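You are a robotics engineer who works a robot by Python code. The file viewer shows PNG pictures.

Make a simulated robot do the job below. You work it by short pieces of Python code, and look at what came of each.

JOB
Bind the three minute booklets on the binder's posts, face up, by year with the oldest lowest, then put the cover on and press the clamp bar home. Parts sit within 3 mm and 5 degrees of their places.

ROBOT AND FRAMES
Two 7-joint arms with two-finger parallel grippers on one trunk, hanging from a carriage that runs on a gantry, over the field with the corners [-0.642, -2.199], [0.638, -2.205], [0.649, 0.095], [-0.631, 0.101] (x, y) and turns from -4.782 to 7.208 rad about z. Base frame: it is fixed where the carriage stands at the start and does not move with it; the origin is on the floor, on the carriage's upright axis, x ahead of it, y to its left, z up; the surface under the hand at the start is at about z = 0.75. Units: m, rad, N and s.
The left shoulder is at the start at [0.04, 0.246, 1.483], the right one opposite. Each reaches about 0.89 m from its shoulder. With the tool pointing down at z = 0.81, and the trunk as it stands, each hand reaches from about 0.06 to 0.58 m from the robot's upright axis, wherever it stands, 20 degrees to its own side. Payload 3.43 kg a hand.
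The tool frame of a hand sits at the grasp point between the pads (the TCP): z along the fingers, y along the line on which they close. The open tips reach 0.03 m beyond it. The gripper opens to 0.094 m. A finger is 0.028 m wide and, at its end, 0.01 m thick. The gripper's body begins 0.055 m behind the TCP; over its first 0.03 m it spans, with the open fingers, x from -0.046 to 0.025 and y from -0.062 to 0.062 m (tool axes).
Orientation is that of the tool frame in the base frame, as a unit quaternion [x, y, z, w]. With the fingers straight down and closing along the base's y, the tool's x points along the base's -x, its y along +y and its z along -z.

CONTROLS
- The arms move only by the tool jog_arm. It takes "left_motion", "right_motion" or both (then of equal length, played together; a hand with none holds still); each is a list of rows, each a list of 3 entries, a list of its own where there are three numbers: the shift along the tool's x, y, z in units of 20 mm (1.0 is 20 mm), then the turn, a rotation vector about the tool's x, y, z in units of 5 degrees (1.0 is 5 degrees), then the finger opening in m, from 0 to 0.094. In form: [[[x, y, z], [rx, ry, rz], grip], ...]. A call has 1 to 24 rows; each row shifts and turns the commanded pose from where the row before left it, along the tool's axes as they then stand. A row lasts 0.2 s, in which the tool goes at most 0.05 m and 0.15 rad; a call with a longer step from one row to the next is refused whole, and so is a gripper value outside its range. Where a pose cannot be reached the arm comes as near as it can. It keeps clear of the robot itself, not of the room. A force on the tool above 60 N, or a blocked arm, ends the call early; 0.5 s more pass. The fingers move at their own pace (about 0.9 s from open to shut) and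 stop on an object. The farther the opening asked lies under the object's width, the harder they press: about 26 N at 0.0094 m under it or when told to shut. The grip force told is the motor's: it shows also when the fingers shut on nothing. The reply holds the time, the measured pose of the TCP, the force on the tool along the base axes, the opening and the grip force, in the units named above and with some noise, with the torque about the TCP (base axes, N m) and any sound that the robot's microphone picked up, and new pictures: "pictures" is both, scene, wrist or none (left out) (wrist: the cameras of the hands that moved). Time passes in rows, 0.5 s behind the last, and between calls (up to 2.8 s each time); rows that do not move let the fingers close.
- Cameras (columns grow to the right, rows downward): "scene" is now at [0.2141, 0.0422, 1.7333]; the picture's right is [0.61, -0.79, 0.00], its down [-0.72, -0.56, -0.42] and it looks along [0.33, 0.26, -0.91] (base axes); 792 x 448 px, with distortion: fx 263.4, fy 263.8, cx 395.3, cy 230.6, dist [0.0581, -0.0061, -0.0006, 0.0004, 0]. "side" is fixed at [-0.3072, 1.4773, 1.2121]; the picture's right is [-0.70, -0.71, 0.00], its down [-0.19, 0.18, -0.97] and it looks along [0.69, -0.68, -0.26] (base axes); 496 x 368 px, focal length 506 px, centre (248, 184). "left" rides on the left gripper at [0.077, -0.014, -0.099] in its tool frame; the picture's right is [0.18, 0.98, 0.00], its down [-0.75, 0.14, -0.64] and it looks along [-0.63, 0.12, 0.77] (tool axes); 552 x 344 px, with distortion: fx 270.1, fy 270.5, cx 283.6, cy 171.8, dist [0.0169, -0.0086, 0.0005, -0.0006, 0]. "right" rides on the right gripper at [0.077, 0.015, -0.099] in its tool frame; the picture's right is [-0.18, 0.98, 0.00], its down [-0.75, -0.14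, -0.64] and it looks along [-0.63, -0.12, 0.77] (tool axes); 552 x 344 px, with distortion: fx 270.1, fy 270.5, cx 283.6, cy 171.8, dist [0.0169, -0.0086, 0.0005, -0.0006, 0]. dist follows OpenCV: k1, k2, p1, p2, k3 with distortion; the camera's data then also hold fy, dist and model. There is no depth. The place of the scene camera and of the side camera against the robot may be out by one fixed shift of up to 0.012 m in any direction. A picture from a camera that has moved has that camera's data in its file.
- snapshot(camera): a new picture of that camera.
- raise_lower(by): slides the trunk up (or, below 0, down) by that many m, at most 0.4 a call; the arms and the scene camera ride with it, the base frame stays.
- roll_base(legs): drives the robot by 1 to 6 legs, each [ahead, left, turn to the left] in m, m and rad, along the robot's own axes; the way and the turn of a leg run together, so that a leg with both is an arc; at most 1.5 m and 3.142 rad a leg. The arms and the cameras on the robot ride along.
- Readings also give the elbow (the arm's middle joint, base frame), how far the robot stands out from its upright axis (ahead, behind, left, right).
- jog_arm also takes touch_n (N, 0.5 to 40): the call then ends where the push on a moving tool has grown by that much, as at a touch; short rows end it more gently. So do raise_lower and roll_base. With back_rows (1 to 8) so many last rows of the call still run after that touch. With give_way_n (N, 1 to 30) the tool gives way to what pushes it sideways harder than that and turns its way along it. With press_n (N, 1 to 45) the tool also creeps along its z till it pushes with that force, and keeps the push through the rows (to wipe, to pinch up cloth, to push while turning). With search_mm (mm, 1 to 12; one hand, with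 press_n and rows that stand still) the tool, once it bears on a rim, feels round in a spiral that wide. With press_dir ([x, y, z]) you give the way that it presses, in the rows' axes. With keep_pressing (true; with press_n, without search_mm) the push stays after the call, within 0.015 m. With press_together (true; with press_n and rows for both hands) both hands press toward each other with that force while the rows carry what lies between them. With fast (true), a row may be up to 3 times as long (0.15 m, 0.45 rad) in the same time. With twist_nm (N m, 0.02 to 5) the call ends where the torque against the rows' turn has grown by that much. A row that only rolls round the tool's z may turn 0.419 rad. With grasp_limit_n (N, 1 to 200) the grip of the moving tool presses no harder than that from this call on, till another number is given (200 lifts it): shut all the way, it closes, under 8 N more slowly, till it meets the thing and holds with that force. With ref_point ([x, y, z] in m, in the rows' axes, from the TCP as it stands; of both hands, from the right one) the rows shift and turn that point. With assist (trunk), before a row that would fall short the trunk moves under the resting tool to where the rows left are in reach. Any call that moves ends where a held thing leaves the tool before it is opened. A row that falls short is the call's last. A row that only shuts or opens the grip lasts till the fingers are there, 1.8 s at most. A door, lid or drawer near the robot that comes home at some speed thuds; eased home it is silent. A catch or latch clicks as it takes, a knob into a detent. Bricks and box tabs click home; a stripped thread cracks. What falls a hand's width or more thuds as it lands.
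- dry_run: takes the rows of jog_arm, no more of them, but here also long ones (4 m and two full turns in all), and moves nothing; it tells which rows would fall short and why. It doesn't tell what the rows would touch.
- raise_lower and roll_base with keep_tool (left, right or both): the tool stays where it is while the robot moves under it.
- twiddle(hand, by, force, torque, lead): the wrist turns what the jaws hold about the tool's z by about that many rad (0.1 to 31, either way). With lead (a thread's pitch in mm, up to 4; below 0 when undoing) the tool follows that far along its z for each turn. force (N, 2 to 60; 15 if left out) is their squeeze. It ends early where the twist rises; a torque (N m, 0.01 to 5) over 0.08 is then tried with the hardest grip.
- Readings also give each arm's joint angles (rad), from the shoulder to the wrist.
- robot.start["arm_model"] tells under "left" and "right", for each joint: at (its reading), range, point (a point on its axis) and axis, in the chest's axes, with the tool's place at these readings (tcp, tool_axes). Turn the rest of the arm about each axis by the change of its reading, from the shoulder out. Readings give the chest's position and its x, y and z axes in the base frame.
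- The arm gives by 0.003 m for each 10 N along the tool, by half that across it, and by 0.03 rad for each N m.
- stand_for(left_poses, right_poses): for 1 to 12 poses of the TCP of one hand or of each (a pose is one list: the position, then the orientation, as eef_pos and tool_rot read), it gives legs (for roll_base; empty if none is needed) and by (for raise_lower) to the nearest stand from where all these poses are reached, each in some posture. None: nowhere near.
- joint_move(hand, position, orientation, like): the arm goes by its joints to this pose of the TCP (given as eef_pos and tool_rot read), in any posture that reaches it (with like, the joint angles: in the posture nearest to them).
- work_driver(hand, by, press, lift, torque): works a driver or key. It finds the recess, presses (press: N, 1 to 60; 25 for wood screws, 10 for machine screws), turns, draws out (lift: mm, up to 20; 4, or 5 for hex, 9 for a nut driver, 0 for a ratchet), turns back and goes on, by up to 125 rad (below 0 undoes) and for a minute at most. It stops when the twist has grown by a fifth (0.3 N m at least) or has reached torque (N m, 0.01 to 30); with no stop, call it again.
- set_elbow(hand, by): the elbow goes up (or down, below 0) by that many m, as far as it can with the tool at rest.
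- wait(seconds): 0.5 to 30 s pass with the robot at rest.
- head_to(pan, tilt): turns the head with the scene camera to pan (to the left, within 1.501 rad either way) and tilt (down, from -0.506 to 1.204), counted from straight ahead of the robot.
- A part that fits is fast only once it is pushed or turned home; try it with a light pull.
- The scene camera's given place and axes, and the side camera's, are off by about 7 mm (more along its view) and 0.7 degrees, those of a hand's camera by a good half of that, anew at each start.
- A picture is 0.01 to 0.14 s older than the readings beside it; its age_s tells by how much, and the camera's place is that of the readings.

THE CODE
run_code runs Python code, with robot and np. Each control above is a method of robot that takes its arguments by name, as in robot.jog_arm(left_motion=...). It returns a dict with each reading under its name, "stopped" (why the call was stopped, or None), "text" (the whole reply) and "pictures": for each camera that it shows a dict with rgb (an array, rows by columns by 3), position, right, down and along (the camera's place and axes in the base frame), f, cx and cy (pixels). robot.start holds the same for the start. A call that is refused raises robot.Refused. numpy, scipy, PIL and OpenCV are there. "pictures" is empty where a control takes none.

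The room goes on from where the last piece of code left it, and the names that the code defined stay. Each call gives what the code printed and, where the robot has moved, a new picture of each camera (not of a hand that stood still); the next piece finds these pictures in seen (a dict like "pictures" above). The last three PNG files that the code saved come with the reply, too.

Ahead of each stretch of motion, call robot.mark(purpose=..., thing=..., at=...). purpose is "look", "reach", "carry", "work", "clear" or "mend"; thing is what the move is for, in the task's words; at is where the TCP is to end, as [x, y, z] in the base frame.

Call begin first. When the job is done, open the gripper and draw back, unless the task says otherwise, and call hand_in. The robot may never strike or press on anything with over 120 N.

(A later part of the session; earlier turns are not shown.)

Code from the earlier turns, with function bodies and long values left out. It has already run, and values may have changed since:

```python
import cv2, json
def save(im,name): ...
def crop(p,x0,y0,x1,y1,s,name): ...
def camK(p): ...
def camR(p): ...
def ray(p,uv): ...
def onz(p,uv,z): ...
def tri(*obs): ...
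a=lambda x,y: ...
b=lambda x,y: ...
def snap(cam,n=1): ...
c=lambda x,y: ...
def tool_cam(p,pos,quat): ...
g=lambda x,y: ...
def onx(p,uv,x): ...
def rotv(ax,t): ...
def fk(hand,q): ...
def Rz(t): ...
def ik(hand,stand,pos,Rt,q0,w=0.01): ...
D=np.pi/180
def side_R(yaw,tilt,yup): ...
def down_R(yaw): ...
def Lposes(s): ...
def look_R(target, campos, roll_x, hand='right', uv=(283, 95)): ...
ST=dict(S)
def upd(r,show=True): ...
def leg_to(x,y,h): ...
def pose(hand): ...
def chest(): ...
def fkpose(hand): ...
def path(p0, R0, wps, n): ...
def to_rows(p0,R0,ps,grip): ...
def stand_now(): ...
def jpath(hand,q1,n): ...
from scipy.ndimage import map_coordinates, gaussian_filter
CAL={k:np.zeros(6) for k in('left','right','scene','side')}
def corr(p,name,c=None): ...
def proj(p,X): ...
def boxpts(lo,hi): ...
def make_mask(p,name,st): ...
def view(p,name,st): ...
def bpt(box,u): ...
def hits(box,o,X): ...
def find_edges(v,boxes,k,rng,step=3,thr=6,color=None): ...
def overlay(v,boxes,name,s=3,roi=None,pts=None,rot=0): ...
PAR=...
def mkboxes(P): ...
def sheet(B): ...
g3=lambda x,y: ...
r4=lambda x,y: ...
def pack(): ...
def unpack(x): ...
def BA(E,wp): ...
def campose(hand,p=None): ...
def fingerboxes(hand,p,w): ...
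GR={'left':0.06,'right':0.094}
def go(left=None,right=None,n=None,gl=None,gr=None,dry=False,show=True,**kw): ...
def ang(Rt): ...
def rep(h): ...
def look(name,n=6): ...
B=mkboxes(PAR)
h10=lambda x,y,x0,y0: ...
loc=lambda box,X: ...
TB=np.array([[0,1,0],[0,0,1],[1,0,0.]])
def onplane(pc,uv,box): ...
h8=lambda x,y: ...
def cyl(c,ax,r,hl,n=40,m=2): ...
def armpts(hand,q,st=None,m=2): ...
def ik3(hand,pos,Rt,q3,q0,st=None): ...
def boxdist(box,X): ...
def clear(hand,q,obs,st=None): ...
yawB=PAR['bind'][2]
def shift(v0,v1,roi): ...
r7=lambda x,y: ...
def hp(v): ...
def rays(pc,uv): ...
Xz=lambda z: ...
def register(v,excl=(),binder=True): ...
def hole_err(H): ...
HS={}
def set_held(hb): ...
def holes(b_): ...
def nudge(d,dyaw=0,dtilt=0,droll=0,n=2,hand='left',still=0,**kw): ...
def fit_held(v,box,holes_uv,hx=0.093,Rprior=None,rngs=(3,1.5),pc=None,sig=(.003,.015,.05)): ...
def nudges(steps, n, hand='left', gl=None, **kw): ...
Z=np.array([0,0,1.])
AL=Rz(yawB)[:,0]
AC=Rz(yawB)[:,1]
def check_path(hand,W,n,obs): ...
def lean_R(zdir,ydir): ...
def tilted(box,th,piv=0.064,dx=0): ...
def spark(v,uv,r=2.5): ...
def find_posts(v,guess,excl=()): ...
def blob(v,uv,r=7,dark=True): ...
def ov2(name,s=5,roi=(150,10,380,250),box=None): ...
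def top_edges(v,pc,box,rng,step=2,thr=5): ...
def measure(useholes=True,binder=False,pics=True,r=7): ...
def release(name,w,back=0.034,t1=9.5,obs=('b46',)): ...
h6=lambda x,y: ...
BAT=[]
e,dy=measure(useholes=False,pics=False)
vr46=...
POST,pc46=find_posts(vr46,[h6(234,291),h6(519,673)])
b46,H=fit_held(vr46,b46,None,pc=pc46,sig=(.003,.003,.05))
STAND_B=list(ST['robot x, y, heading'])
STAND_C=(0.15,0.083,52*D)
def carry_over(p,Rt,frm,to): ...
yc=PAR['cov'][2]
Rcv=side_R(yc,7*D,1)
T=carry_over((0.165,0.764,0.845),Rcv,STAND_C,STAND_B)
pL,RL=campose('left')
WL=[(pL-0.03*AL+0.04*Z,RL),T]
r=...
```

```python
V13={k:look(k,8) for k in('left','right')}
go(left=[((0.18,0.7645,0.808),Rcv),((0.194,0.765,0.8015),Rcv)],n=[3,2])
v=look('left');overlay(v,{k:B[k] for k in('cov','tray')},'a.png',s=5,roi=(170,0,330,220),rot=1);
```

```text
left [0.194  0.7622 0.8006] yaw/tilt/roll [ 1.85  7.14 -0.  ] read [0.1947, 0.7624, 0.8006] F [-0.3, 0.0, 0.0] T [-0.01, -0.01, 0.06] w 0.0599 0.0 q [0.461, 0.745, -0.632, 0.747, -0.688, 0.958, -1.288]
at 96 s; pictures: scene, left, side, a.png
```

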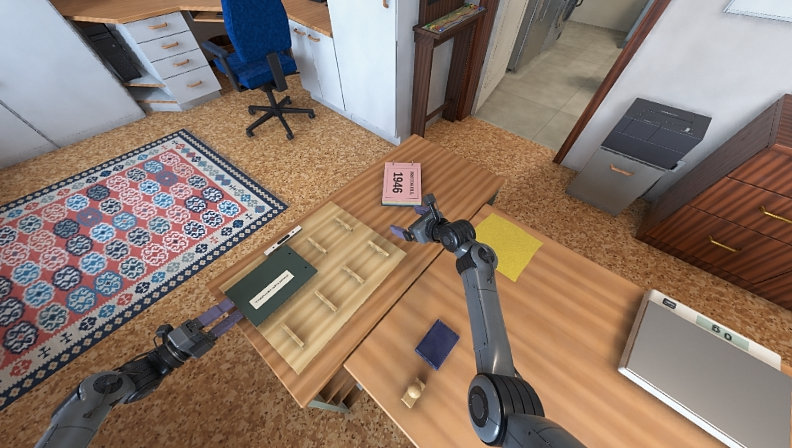

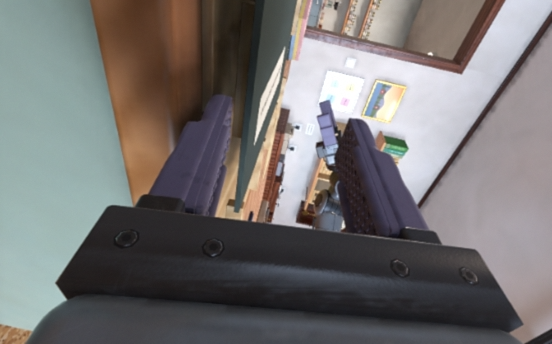

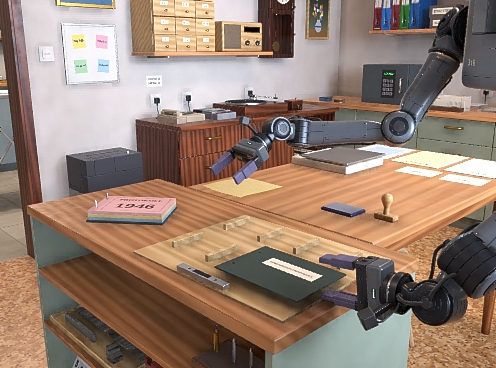

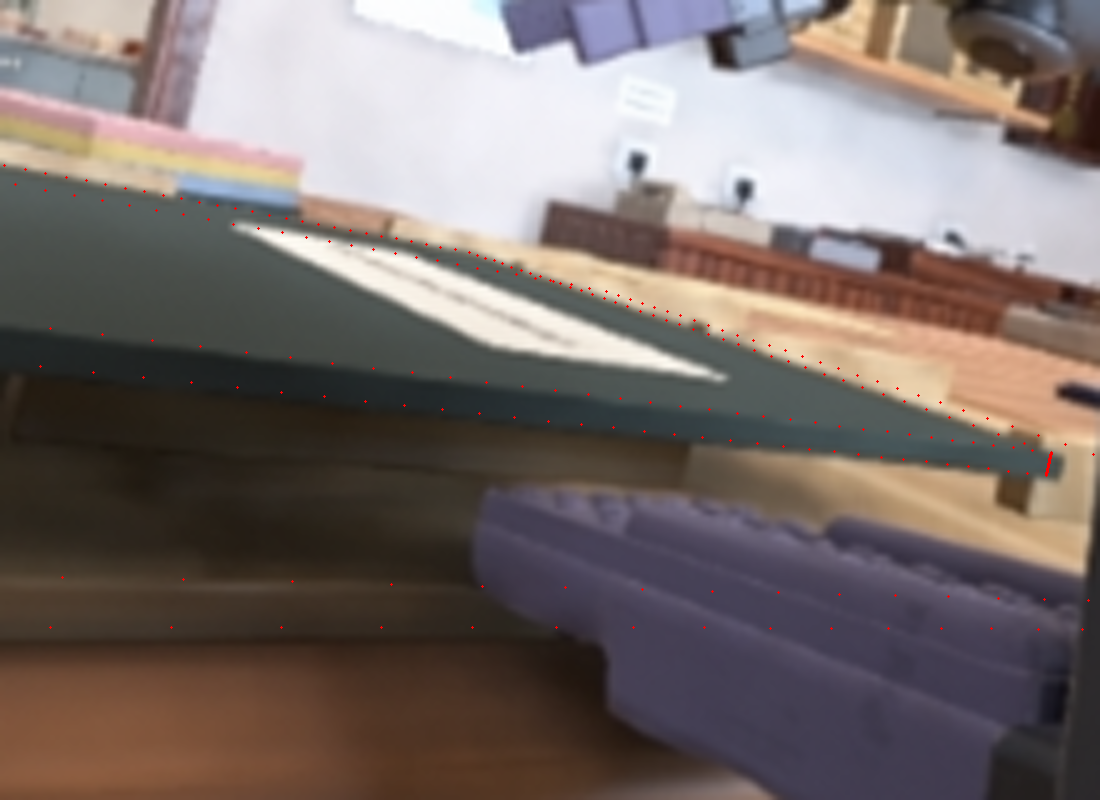

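```python
go(left=[((0.2235,0.7645,0.8011),Rcv)],n=[4],touch_n=4)
if not ST['stopped']:
    r=upd(robot.jog_arm(left_motion=[[[0,0,0],[0,0,0],0.0]]*2),False);GR['left']=0;rep('left')
v=look('left');overlay(v,{},'a.png',s=4,roi=(170,0,380,220),rot=1);
```

```text
left [0.2246 0.7662 0.8018] yaw/tilt/roll [1.91 6.74 0.29] read [0.2246, 0.7653, 0.8021] F [-0.4, 0.3, 0.4] T [0.01, 0.02, 0.0] w 0.0599 0.1 q [0.508, 0.698, -0.66, 0.716, -0.663, 0.932, -1.278]
left [0.223  0.7649 0.8009] yaw/tilt/roll [1.91 7.14 0.21] read [0.2238, 0.7642, 0.8015] F [0.0, 0.1, -0.5] T [-0.04, 0.12, 0.03] w 0.0033 25.8 q [0.508, 0.7, -0.658, 0.719, -0.665, 0.927, -1.278]
at 99 s; pictures: scene, left, side, a.png
```

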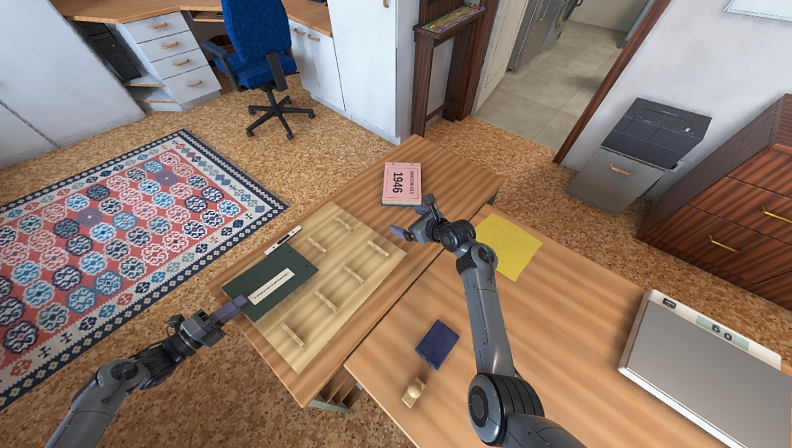

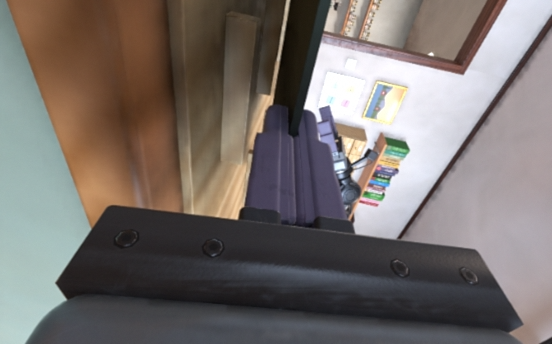

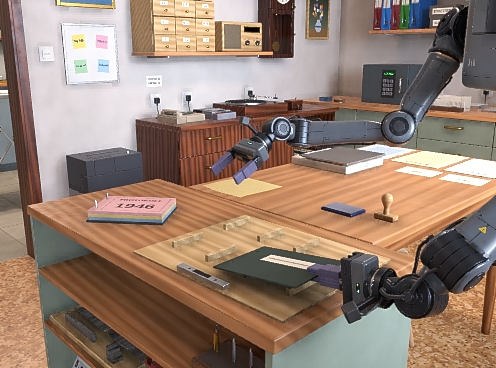

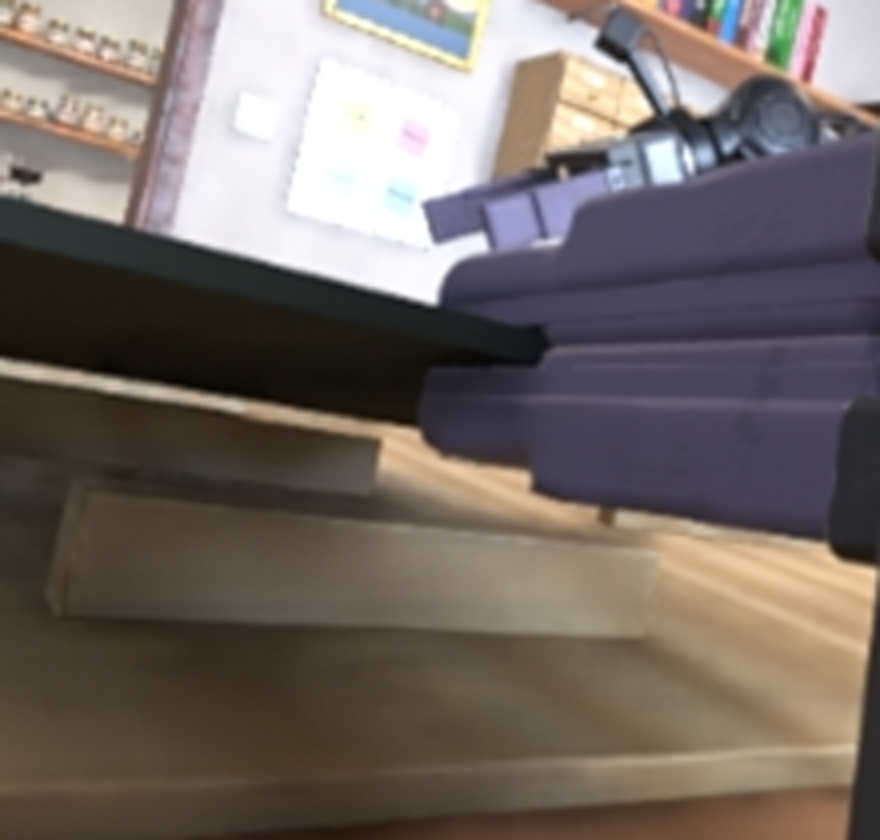

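```python
robot.mark(purpose='carry',thing='cover',at=[0.83,0.676,0.804])
pL,RL=campose('left');T=carry_over((0.812,0.658,0.848),side_R(38.5*D,5*D,1),STAND_B,ST['robot x, y, heading'])
WL=[(pL+[0.005,-0.005,0.045],side_R(yc,6*D,1)),T];print(T[0],check_path('left',WL,[3,10],BAT+['bar']))
r=go(left=WL,n=[3,10])
if r is not None and not r['stopped']:
    r=upd(robot.roll_base(legs=[leg_to(STAND_B[0],STAND_B[1],1.229)]),False);print(r['stopped'],ST['robot x, y, heading']);rep('left');rep('right')
    pL,RL=campose('left');HS['box']=(pL+RL@[0.002,-0.001,0.114],RL@TB,(.216,.156,.0035))
    v=look('right',10);overlay(v,{'h':HS['box']},'c.png',s=3,roi=(0,0,552,280),pts=holes(HS['box']))
```

```text
[0.5217 0.5627 0.848 ] {'j7': (52, 44), 'j6': (48, 41), 'j5': (68, 72), 'fore': (121, 98), 'body': (36, 27)}
left [0.5219 0.5654 0.8515] yaw/tilt/roll [19.57  4.94 -0.39] read [0.5227, 0.5643, 0.8501] F [-0.2, 0.6, -0.1] T [-0.01, 0.15, 0.01] w 0.0033 25.9 q [0.187, 0.084, -0.48, 1.337, -0.117, 0.035, -1.417]
None [0.6196, 0.0943, 1.239]
left [0.8123 0.6688 0.8518] yaw/tilt/roll [38.59  4.8  -0.27] read [0.8135, 0.6672, 0.8508] F [-0.6, 0.1, -1.0] T [-0.07, 0.08, 0.05] w 0.0033 25.9 q [0.187, 0.084, -0.482, 1.337, -0.113, 0.038, -1.421]
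right [1.0024 0.7166 0.8863] yaw/tilt/roll [101.44  30.93  58.84] read [1.0004, 0.7168, 0.8852] F [1.1, -0.8, -0.5] T [-0.03, 0.01, -0.01] w 0.0943 0.1 q [0.503, -0.169, 0.375, 1.185, -0.628, -0.782, 2.8]
at 106 s; pictures: scene, right, left, side, c.png
```

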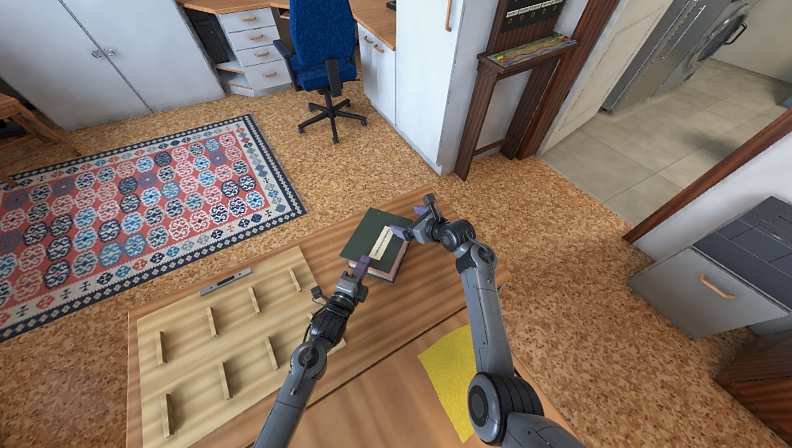

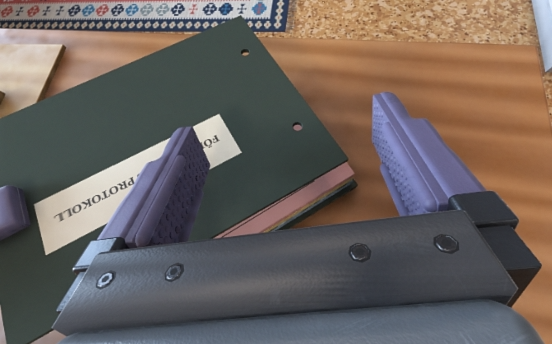

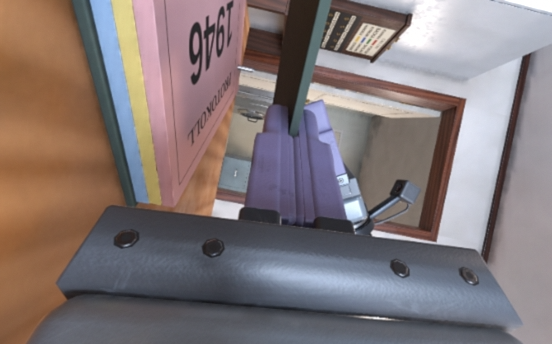

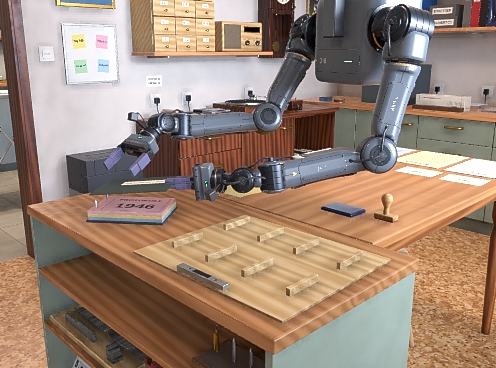

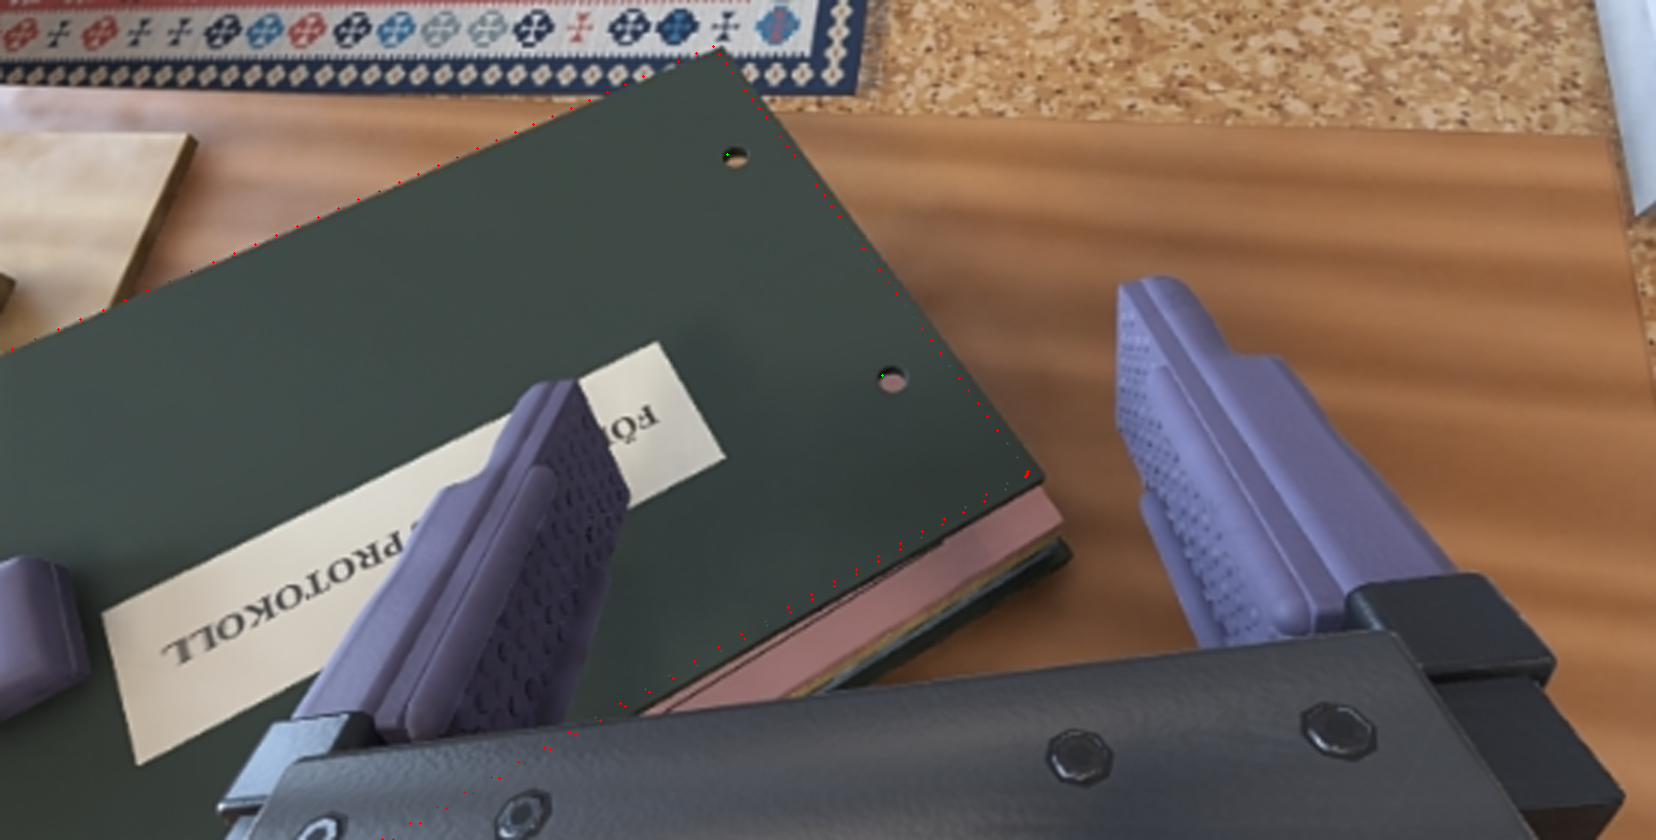

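```python
def blob2(v,uv,r=8):
    g=v['p']['rgb'].astype(float).mean(2);uv=np.array(uv,float)
    for it in range(4):
        t=np.arange(-r,r+.01,.2);X,Y=np.meshgrid(uv[0]+t,uv[1]+t);I=map_coordinates(g,[Y,X],order=3);rr=np.hypot(X-uv[0],Y-uv[1])
        bg=np.median(I[(rr>r-1.5)&(rr<r)]);d=I-bg;d[rr>r]=0
        m=((d>max(12,0.45*d.max()))|(d<min(-12,0.45*d.min()))).astype(np.uint8);hull=cv2.convexHull(cv2.findNonZero(m));cv2.fillConvexPoly(m,hull,1);m=m>0;uv=np.array([X[m].mean(),Y[m].mean()])
    return uv,round(float(2*np.sqrt(m.sum()/25/np.pi)),2)
blob1=blob;blob=blob2
pc=register(v,[HS['box']],False);hu=np.array([blob2(v,g3(*u))[0] for u in[(735,157),(892,379)]]);print(hu,[blob2(v,u)[1] for u in hu])
for z in(0.834,0.836,0.838,0.84):
    X=np.array([onz(pc,t,z) for t in hu]);print(z,np.linalg.norm(X[0]-X[1]))
_te2=top_edges
def sil_edges(v,pc,box,rng,step=2,thr=5):
    vv=dict(v);vv['p']=pc;vv['name']='none';CAL['none']=np.zeros(6);o=find_edges(vv,{'h':box},'h',rng,step=2);del CAL['none'];return o
top_edges=sil_edges
for Wd in(0.154,0.156,0.158):
  for hx in(0.092,0.093):
    hb,H=fit_held(v,(HS['box'][0],HS['box'][1],(.216,Wd,.0035)),hu,hx=hx,pc=pc,Rprior=RL@TB,rngs=(5,3,1.5));print(Wd,hx,H.ravel(),((H-pL)@RL).mean(0))
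save(np.hstack([cv2.resize(v['p']['rgb'][int(u[1])-12:int(u[1])+13,int(u[0])-12:int(u[0])+13],None,fx=14,fy=14,interpolation=cv2.INTER_CUBIC) for u in hu]),'a.png')
```

```text
reg 3281 0 [-0.0009 -0.0006  0.001   0.0027  0.0004  0.0002] 0.69
[[244.4756  51.8747]
 [296.8349 125.9791]] [7.06, 8.71]
0.834 0.07961103444547153
0.836 0.07866396300675674
0.838 0.07771689156804194
0.84 0.07676982012932715
 fit: n 297 med 0.06 bias 0.1 holes res [-0.75 -0.54  0.37  1.17] ang [38.61  4.99 -0.34]
0.154 0.092 [0.9496 0.8273 0.8373 0.9996 0.7648 0.8378] [-0.0017  0.003   0.2067]
 fit: n 297 med 0.07 bias 0.12 holes res [ 0.06 -1.16  1.35  0.4 ] ang [38.55  4.89 -0.63]
0.154 0.093 [0.9503 0.8275 0.8378 1.0003 0.765  0.8387] [-0.002   0.0038  0.2073]
 fit: n 297 med 0.05 bias 0.1 holes res [-0.23 -0.23  0.23  0.48] ang [38.61  4.98 -0.34]
0.156 0.092 [0.9492 0.8289 0.8352 0.9991 0.7665 0.8357] [-0.0002  0.001   0.2076]
 fit: n 296 med 0.06 bias 0.16 holes res [ 0.67 -0.73  1.26 -0.18] ang [38.58  4.93 -0.52]
0.156 0.093 [0.9499 0.8293 0.8354 0.9998 0.7668 0.8361] [-0.0003  0.0013  0.2083]
 fit: n 298 med 0.06 bias 0.08 holes res [ 0.16  0.02  0.01 -0.19] ang [38.58  4.93 -0.45]
0.158 0.092 [0.9488 0.8304 0.8334 0.9987 0.7679 0.834 ] [ 0.0012 -0.0007  0.2083]
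 fit: n 308 med 0.08 bias 0.13 holes res [ 0.98 -0.5   0.95 -0.93] ang [38.5   4.87 -0.8 ]
0.158 0.093 [0.9495 0.8306 0.8338 0.9994 0.768  0.8349] [ 0.0009 -0.      0.2089]
at 106 s; pictures: a.png
```

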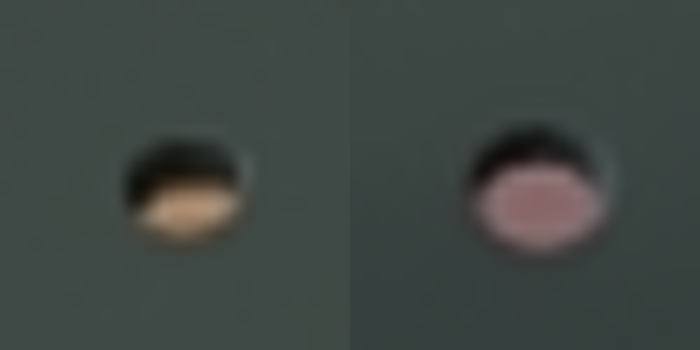

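```python
HS['hx']=0.092
HS['box'],H=fit_held(v,(HS['box'][0],HS['box'][1],(.216,.158,.0035)),hu,hx=0.092,pc=pc,Rprior=RL@TB,rngs=(5,3,1.5))
e,dy=measure(pics=False,r=8)
dzz=0.8095-holes(HS['box'])[:,2].mean()
nudges([(e+(dzz+0.006)*Z,dy,0),(e+dzz*Z,dy,0)],[4,2])
e,dy=measure(r=8)
```

```text
fit: n 298 med 0.06 bias 0.08 holes res [ 0.16  0.02  0.01 -0.19] ang [38.58  4.93 -0.45]
 reg 3256 0 [-0.0009 -0.0006  0.001   0.0027  0.0004  0.0002] 0.69
 blobs [7.08, 8.72]
 fit: n 298 med 0.06 bias 0.08 holes res [ 0.13  0.03  0.02 -0.2 ] ang [38.58  4.93 -0.44]
 mid-hole to post (mm) [17.73  7.38] along/across [18.44 -5.36] dyaw -0.01 top z [0.8334 0.834 ]
left [0.8297 0.6761 0.8264] yaw/tilt/roll [38.65  4.76 -0.3 ] read [0.8321, 0.6755, 0.8259] F [0.7, 0.2, -0.1] T [-0.08, 0.1, 0.0] w 0.0033 26.1 q [0.246, 0.035, -0.499, 1.176, -0.096, 0.12, -1.438]
 reg 3628 0 [-0.0008 -0.0007  0.0011  0.0027  0.0003  0.0002] 0.76
 blobs [6.13, 7.07]
 fit: n 313 med 0.11 bias -0.0 holes res [-0.15  0.09  0.52  0.33] ang [38.67  5.04 -0.85]
 mid-hole to post (mm) [0.83 0.61] along/across [ 1.03 -0.04] dyaw -0.13 top z [0.8096 0.8108]
at 107 s; pictures: scene, left, side, a.png, b.png
```

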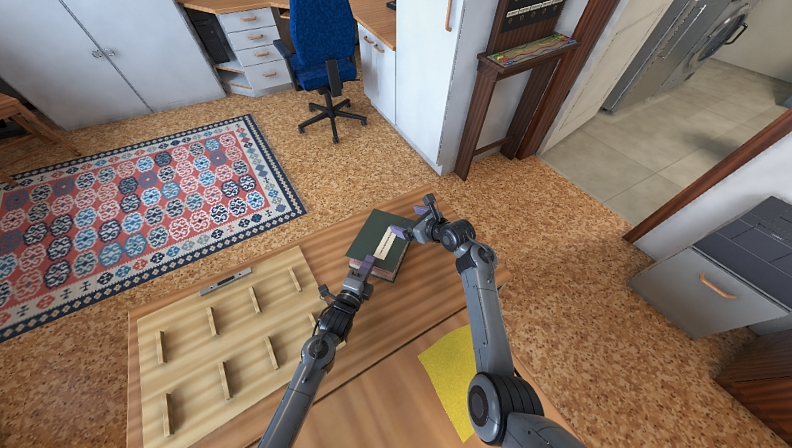

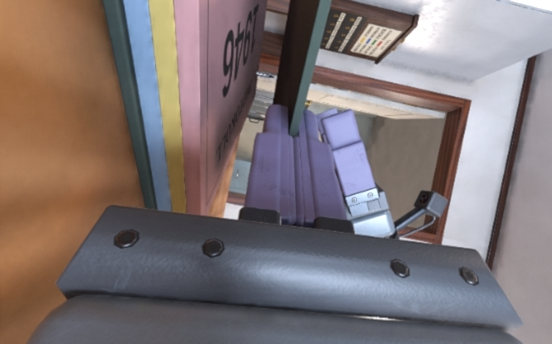

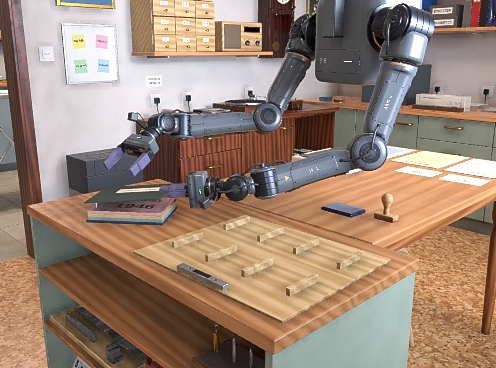

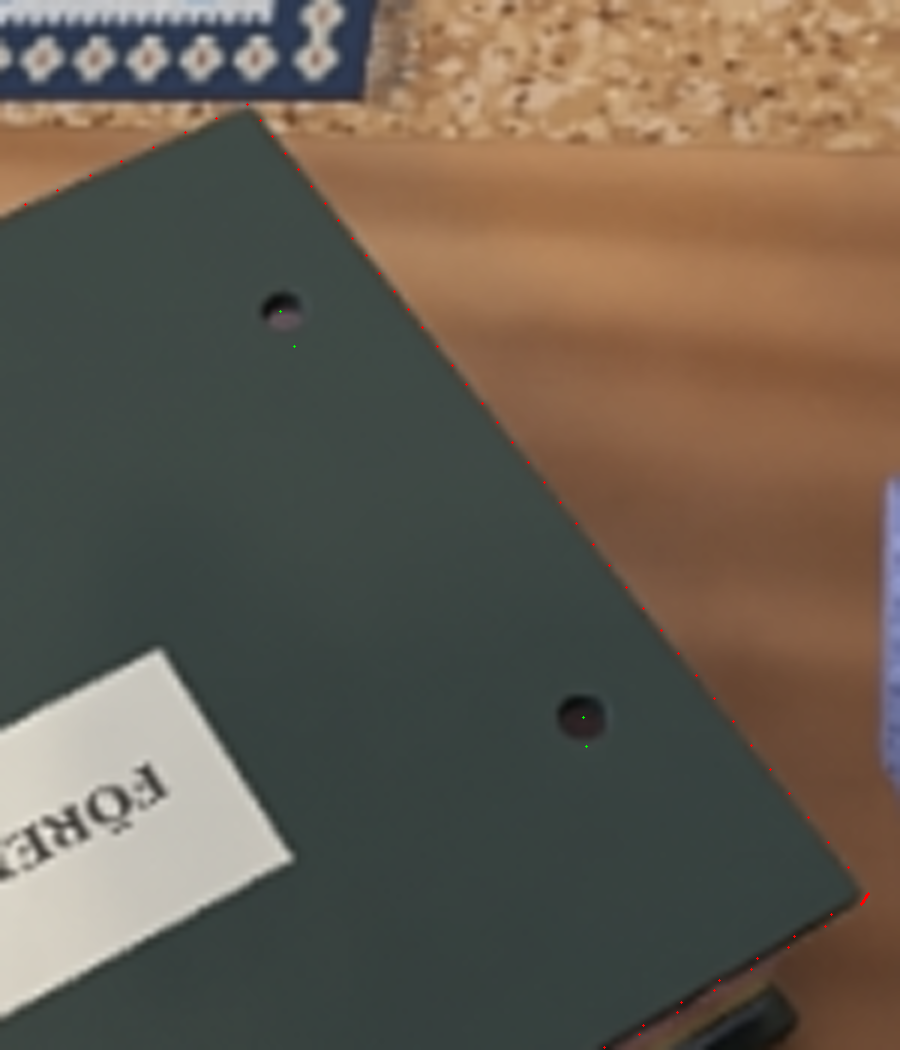

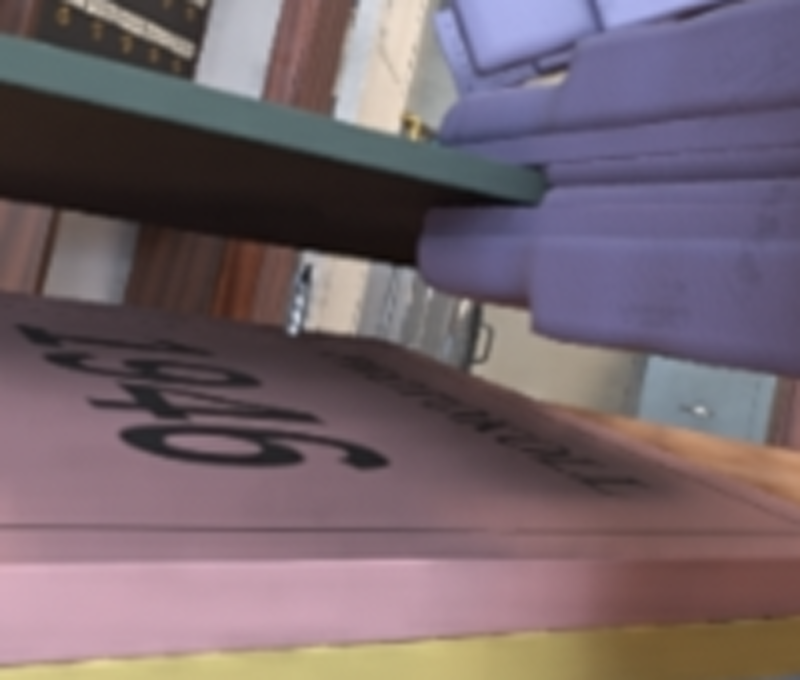

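```python
c0=0.0008*AL-0.0004*AC
nudges([(c0-0.002*Z,0,0),(c0-0.008*Z,0,0)],[1,3],touch_n=2.5)
e,dy=measure(useholes=False)
```

```text
left [0.831  0.6771 0.8194] yaw/tilt/roll [38.58  4.77 -0.22] read [0.8314, 0.6745, 0.8179] F [0.1, -0.4, -1.2] T [-0.05, 0.04, -0.01] w 0.0033 26.0 q [0.257, 0.028, -0.503, 1.14, -0.093, 0.148, -1.442]
 reg 3631 0 [-0.0008 -0.0007  0.0011  0.0027  0.0003  0.0002] 0.74
 fit: n 296 med 0.09 bias 0.02 holes res [-0.01  0.01  0.02  0.03] ang [38.58  4.87 -1.1 ]
 mid-hole to post (mm) [-0.5   0.45] along/across [-0.11  0.67] dyaw -0.06 top z [0.8026 0.8042]
at 109 s; pictures: scene, left, side, a.png, b.png
```

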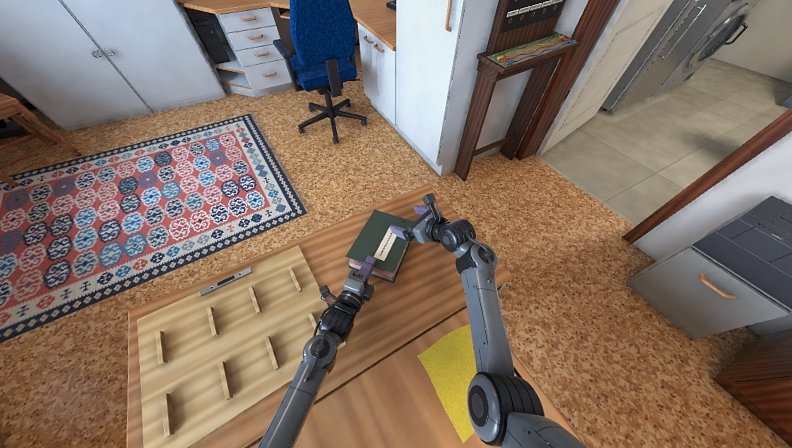

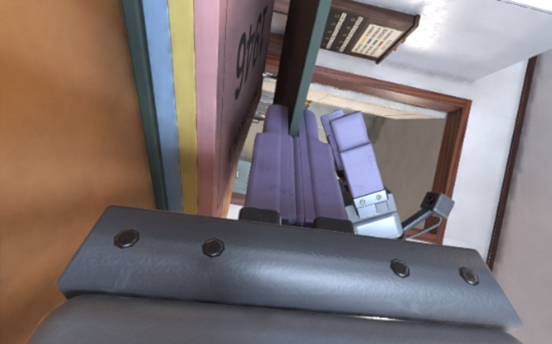

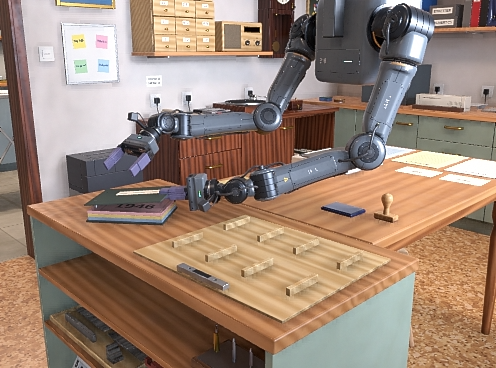

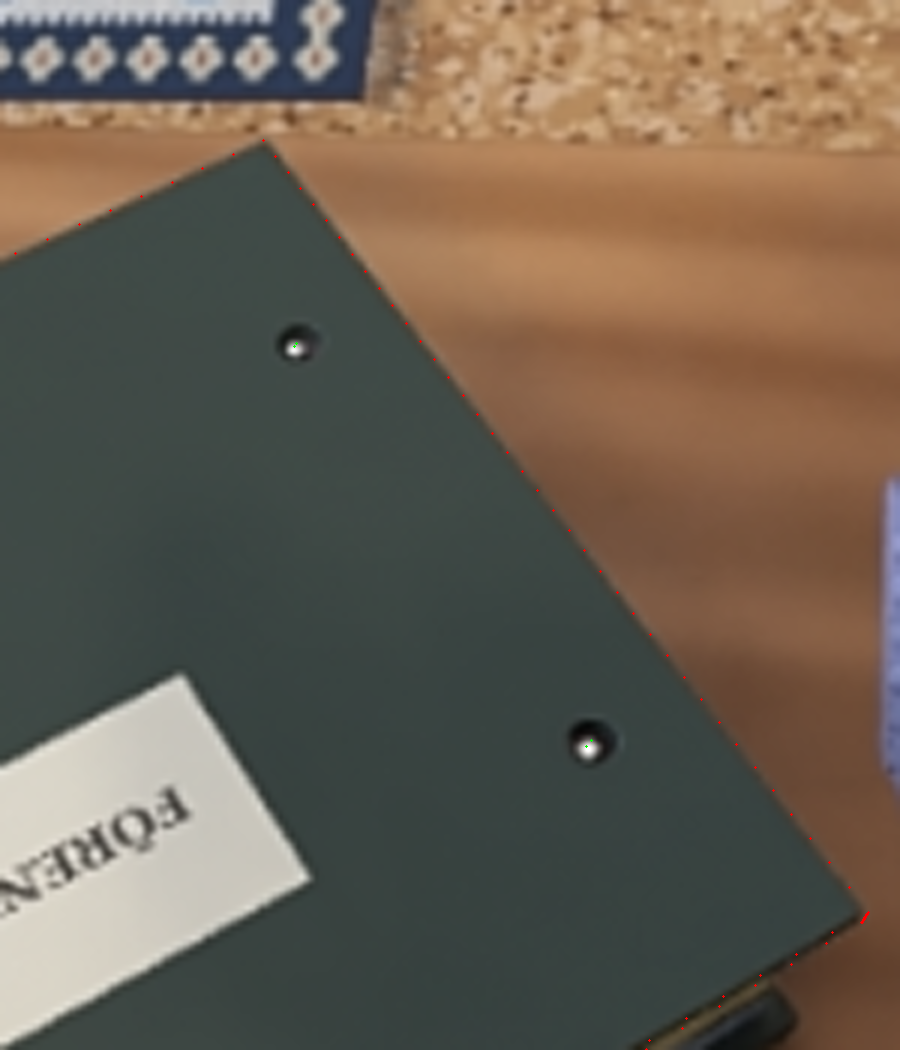

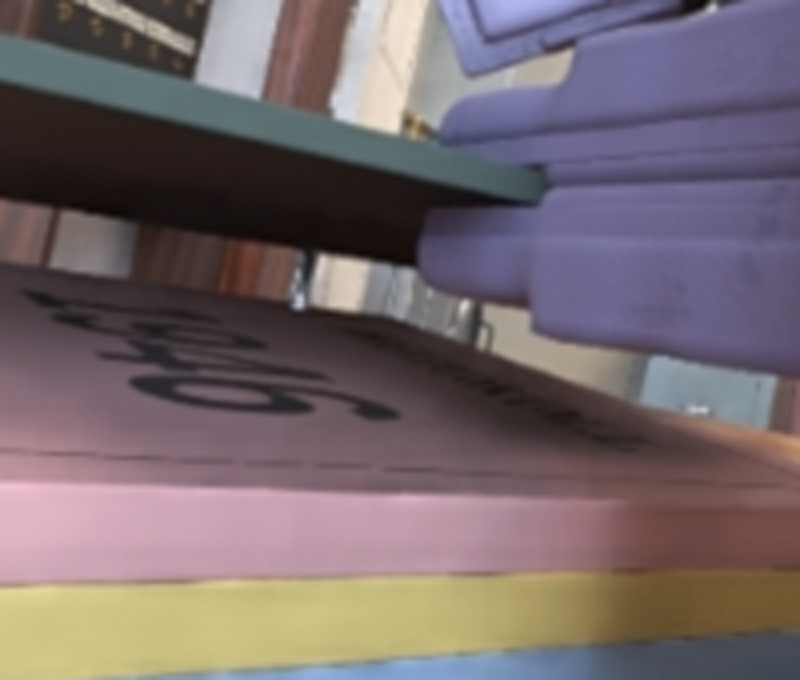

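```python
r=nudges([(-0.0002*AL-0.0145*Z,0,0.4*D)],[4],touch_n=3)
if not r['stopped']:
    pL,RL=campose('left');w=0.016;tp=np.array([0,-w/2-0.005,0.03]);R1=side_R(ang(RL)[0]*D,7.5*D,1);W=[(pL,RL),(pL+RL@tp-0.034*AL-R1@tp,R1)]
    robot.mark(purpose='clear',thing='cover',at=W[1][0].tolist())
    go(left=W,n=[3,4],gl=w)
vrc=look('right',16);vl=look('left');crop(vrc['p'],225,15,375,200,6,'a.png');overlay(vl,{},'b.png',s=4,roi=(170,0,340,200),rot=1);
```

```text
left [0.8305 0.6756 0.811 ] yaw/tilt/roll [38.57  4.94 -0.18] read [0.8317, 0.6742, 0.8109] F [0.2, 0.4, -0.5] T [-0.08, 0.1, 0.01] w 0.0033 26.2 q [0.26, 0.024, -0.506, 1.112, -0.091, 0.166, -1.442]
STOPPED stopped in row 4 (left hand): the force on the tool changed by as much as was asked; the commanded pose now lies on the row's line, as far along as the tool got
{'stopped in row 4 (left hand)': "the force on the tool changed by as much as was asked; the commanded pose now lies on the row's line, as far along as the tool got"}
at 110 s; pictures: scene, left, side, a.png, b.png
```

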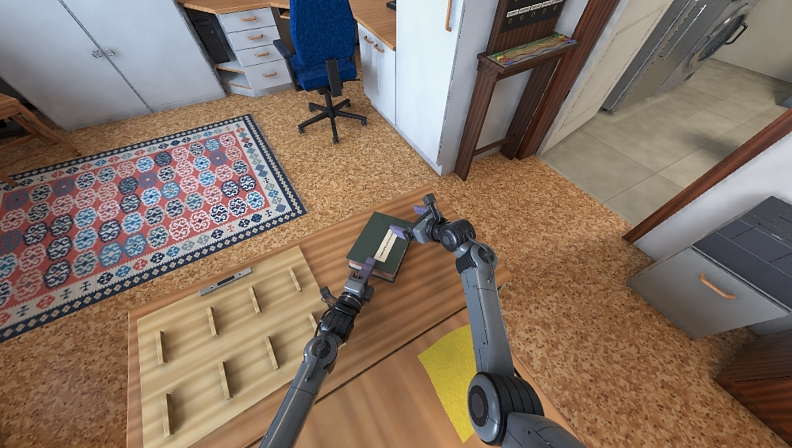

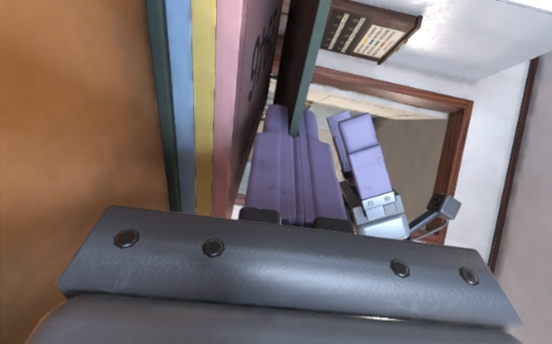

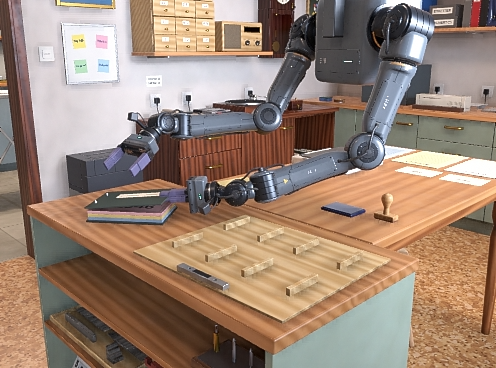

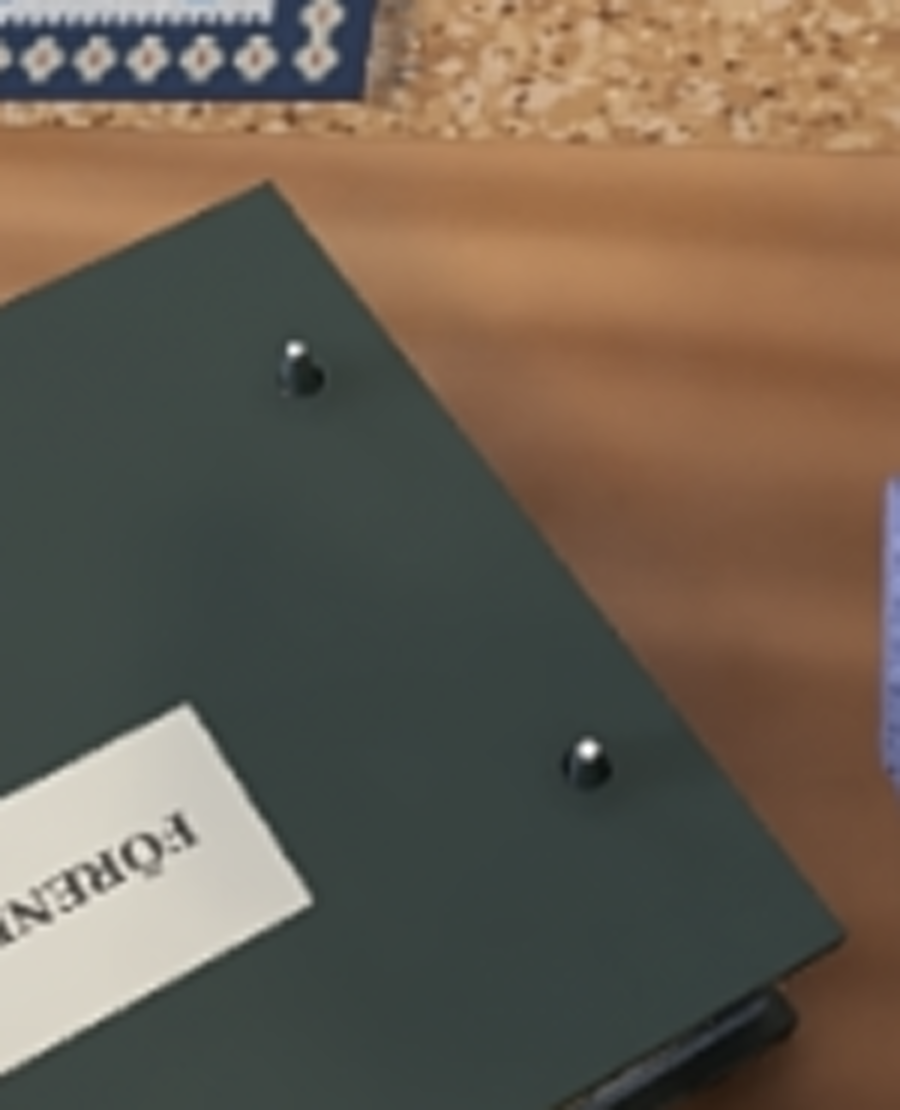

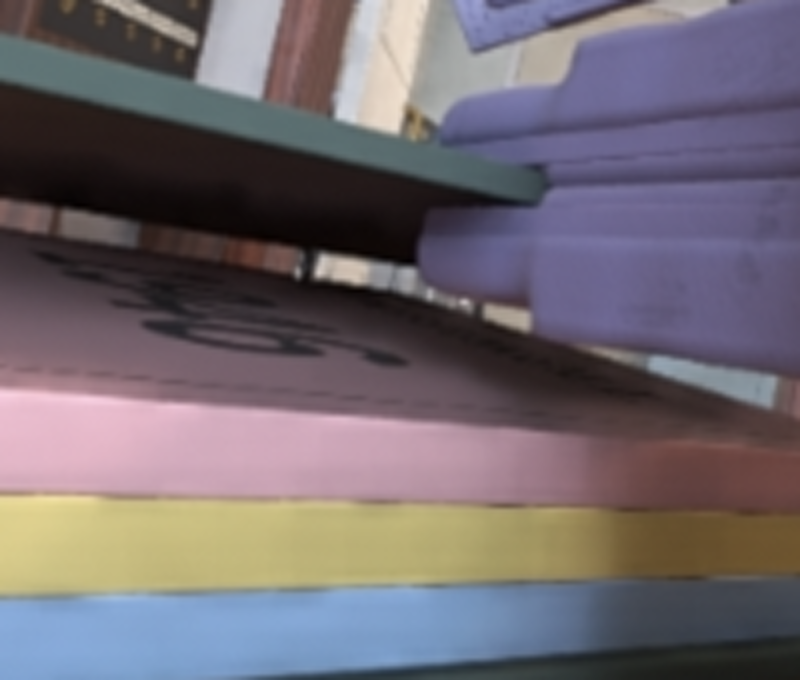

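```python
r=nudges([(-0.0062*Z,0,0.2*D)],[3],touch_n=4)
if not r['stopped']:
    pL,RL=campose('left');w=0.016;tp=np.array([0,-w/2-0.005,0.03]);R1=side_R(ang(RL)[0]*D,7.5*D,1);W=[(pL,RL),(pL+RL@tp-0.034*AL-R1@tp,R1)]
    robot.mark(purpose='clear',thing='cover',at=W[1][0].tolist())
    go(left=W,n=[4,4],gl=w)
vrc=look('right',16);vl=look('left');crop(vrc['p'],225,15,375,200,6,'a.png');overlay(vl,{},'b.png',s=4,roi=(170,0,340,200),rot=1);
```

```text
left [0.8308 0.6759 0.8047] yaw/tilt/roll [38.59  5.12 -0.17] read [0.8315, 0.6758, 0.8053] F [0.0, -0.2, -1.7] T [-0.03, 0.07, 0.02] w 0.0033 25.9 q [0.267, 0.021, -0.508, 1.087, -0.089, 0.18, -1.443]
left [0.8044 0.6554 0.8067] yaw/tilt/roll [38.71  7.91  0.14] read [0.8062, 0.6543, 0.807] F [0.2, -1.1, -0.6] T [-0.03, -0.01, 0.02] w 0.0163 0.1 q [0.168, 0.087, -0.506, 1.267, -0.093, 0.073, -1.433]
at 113 s; pictures: scene, left, side, a.png, b.png
```

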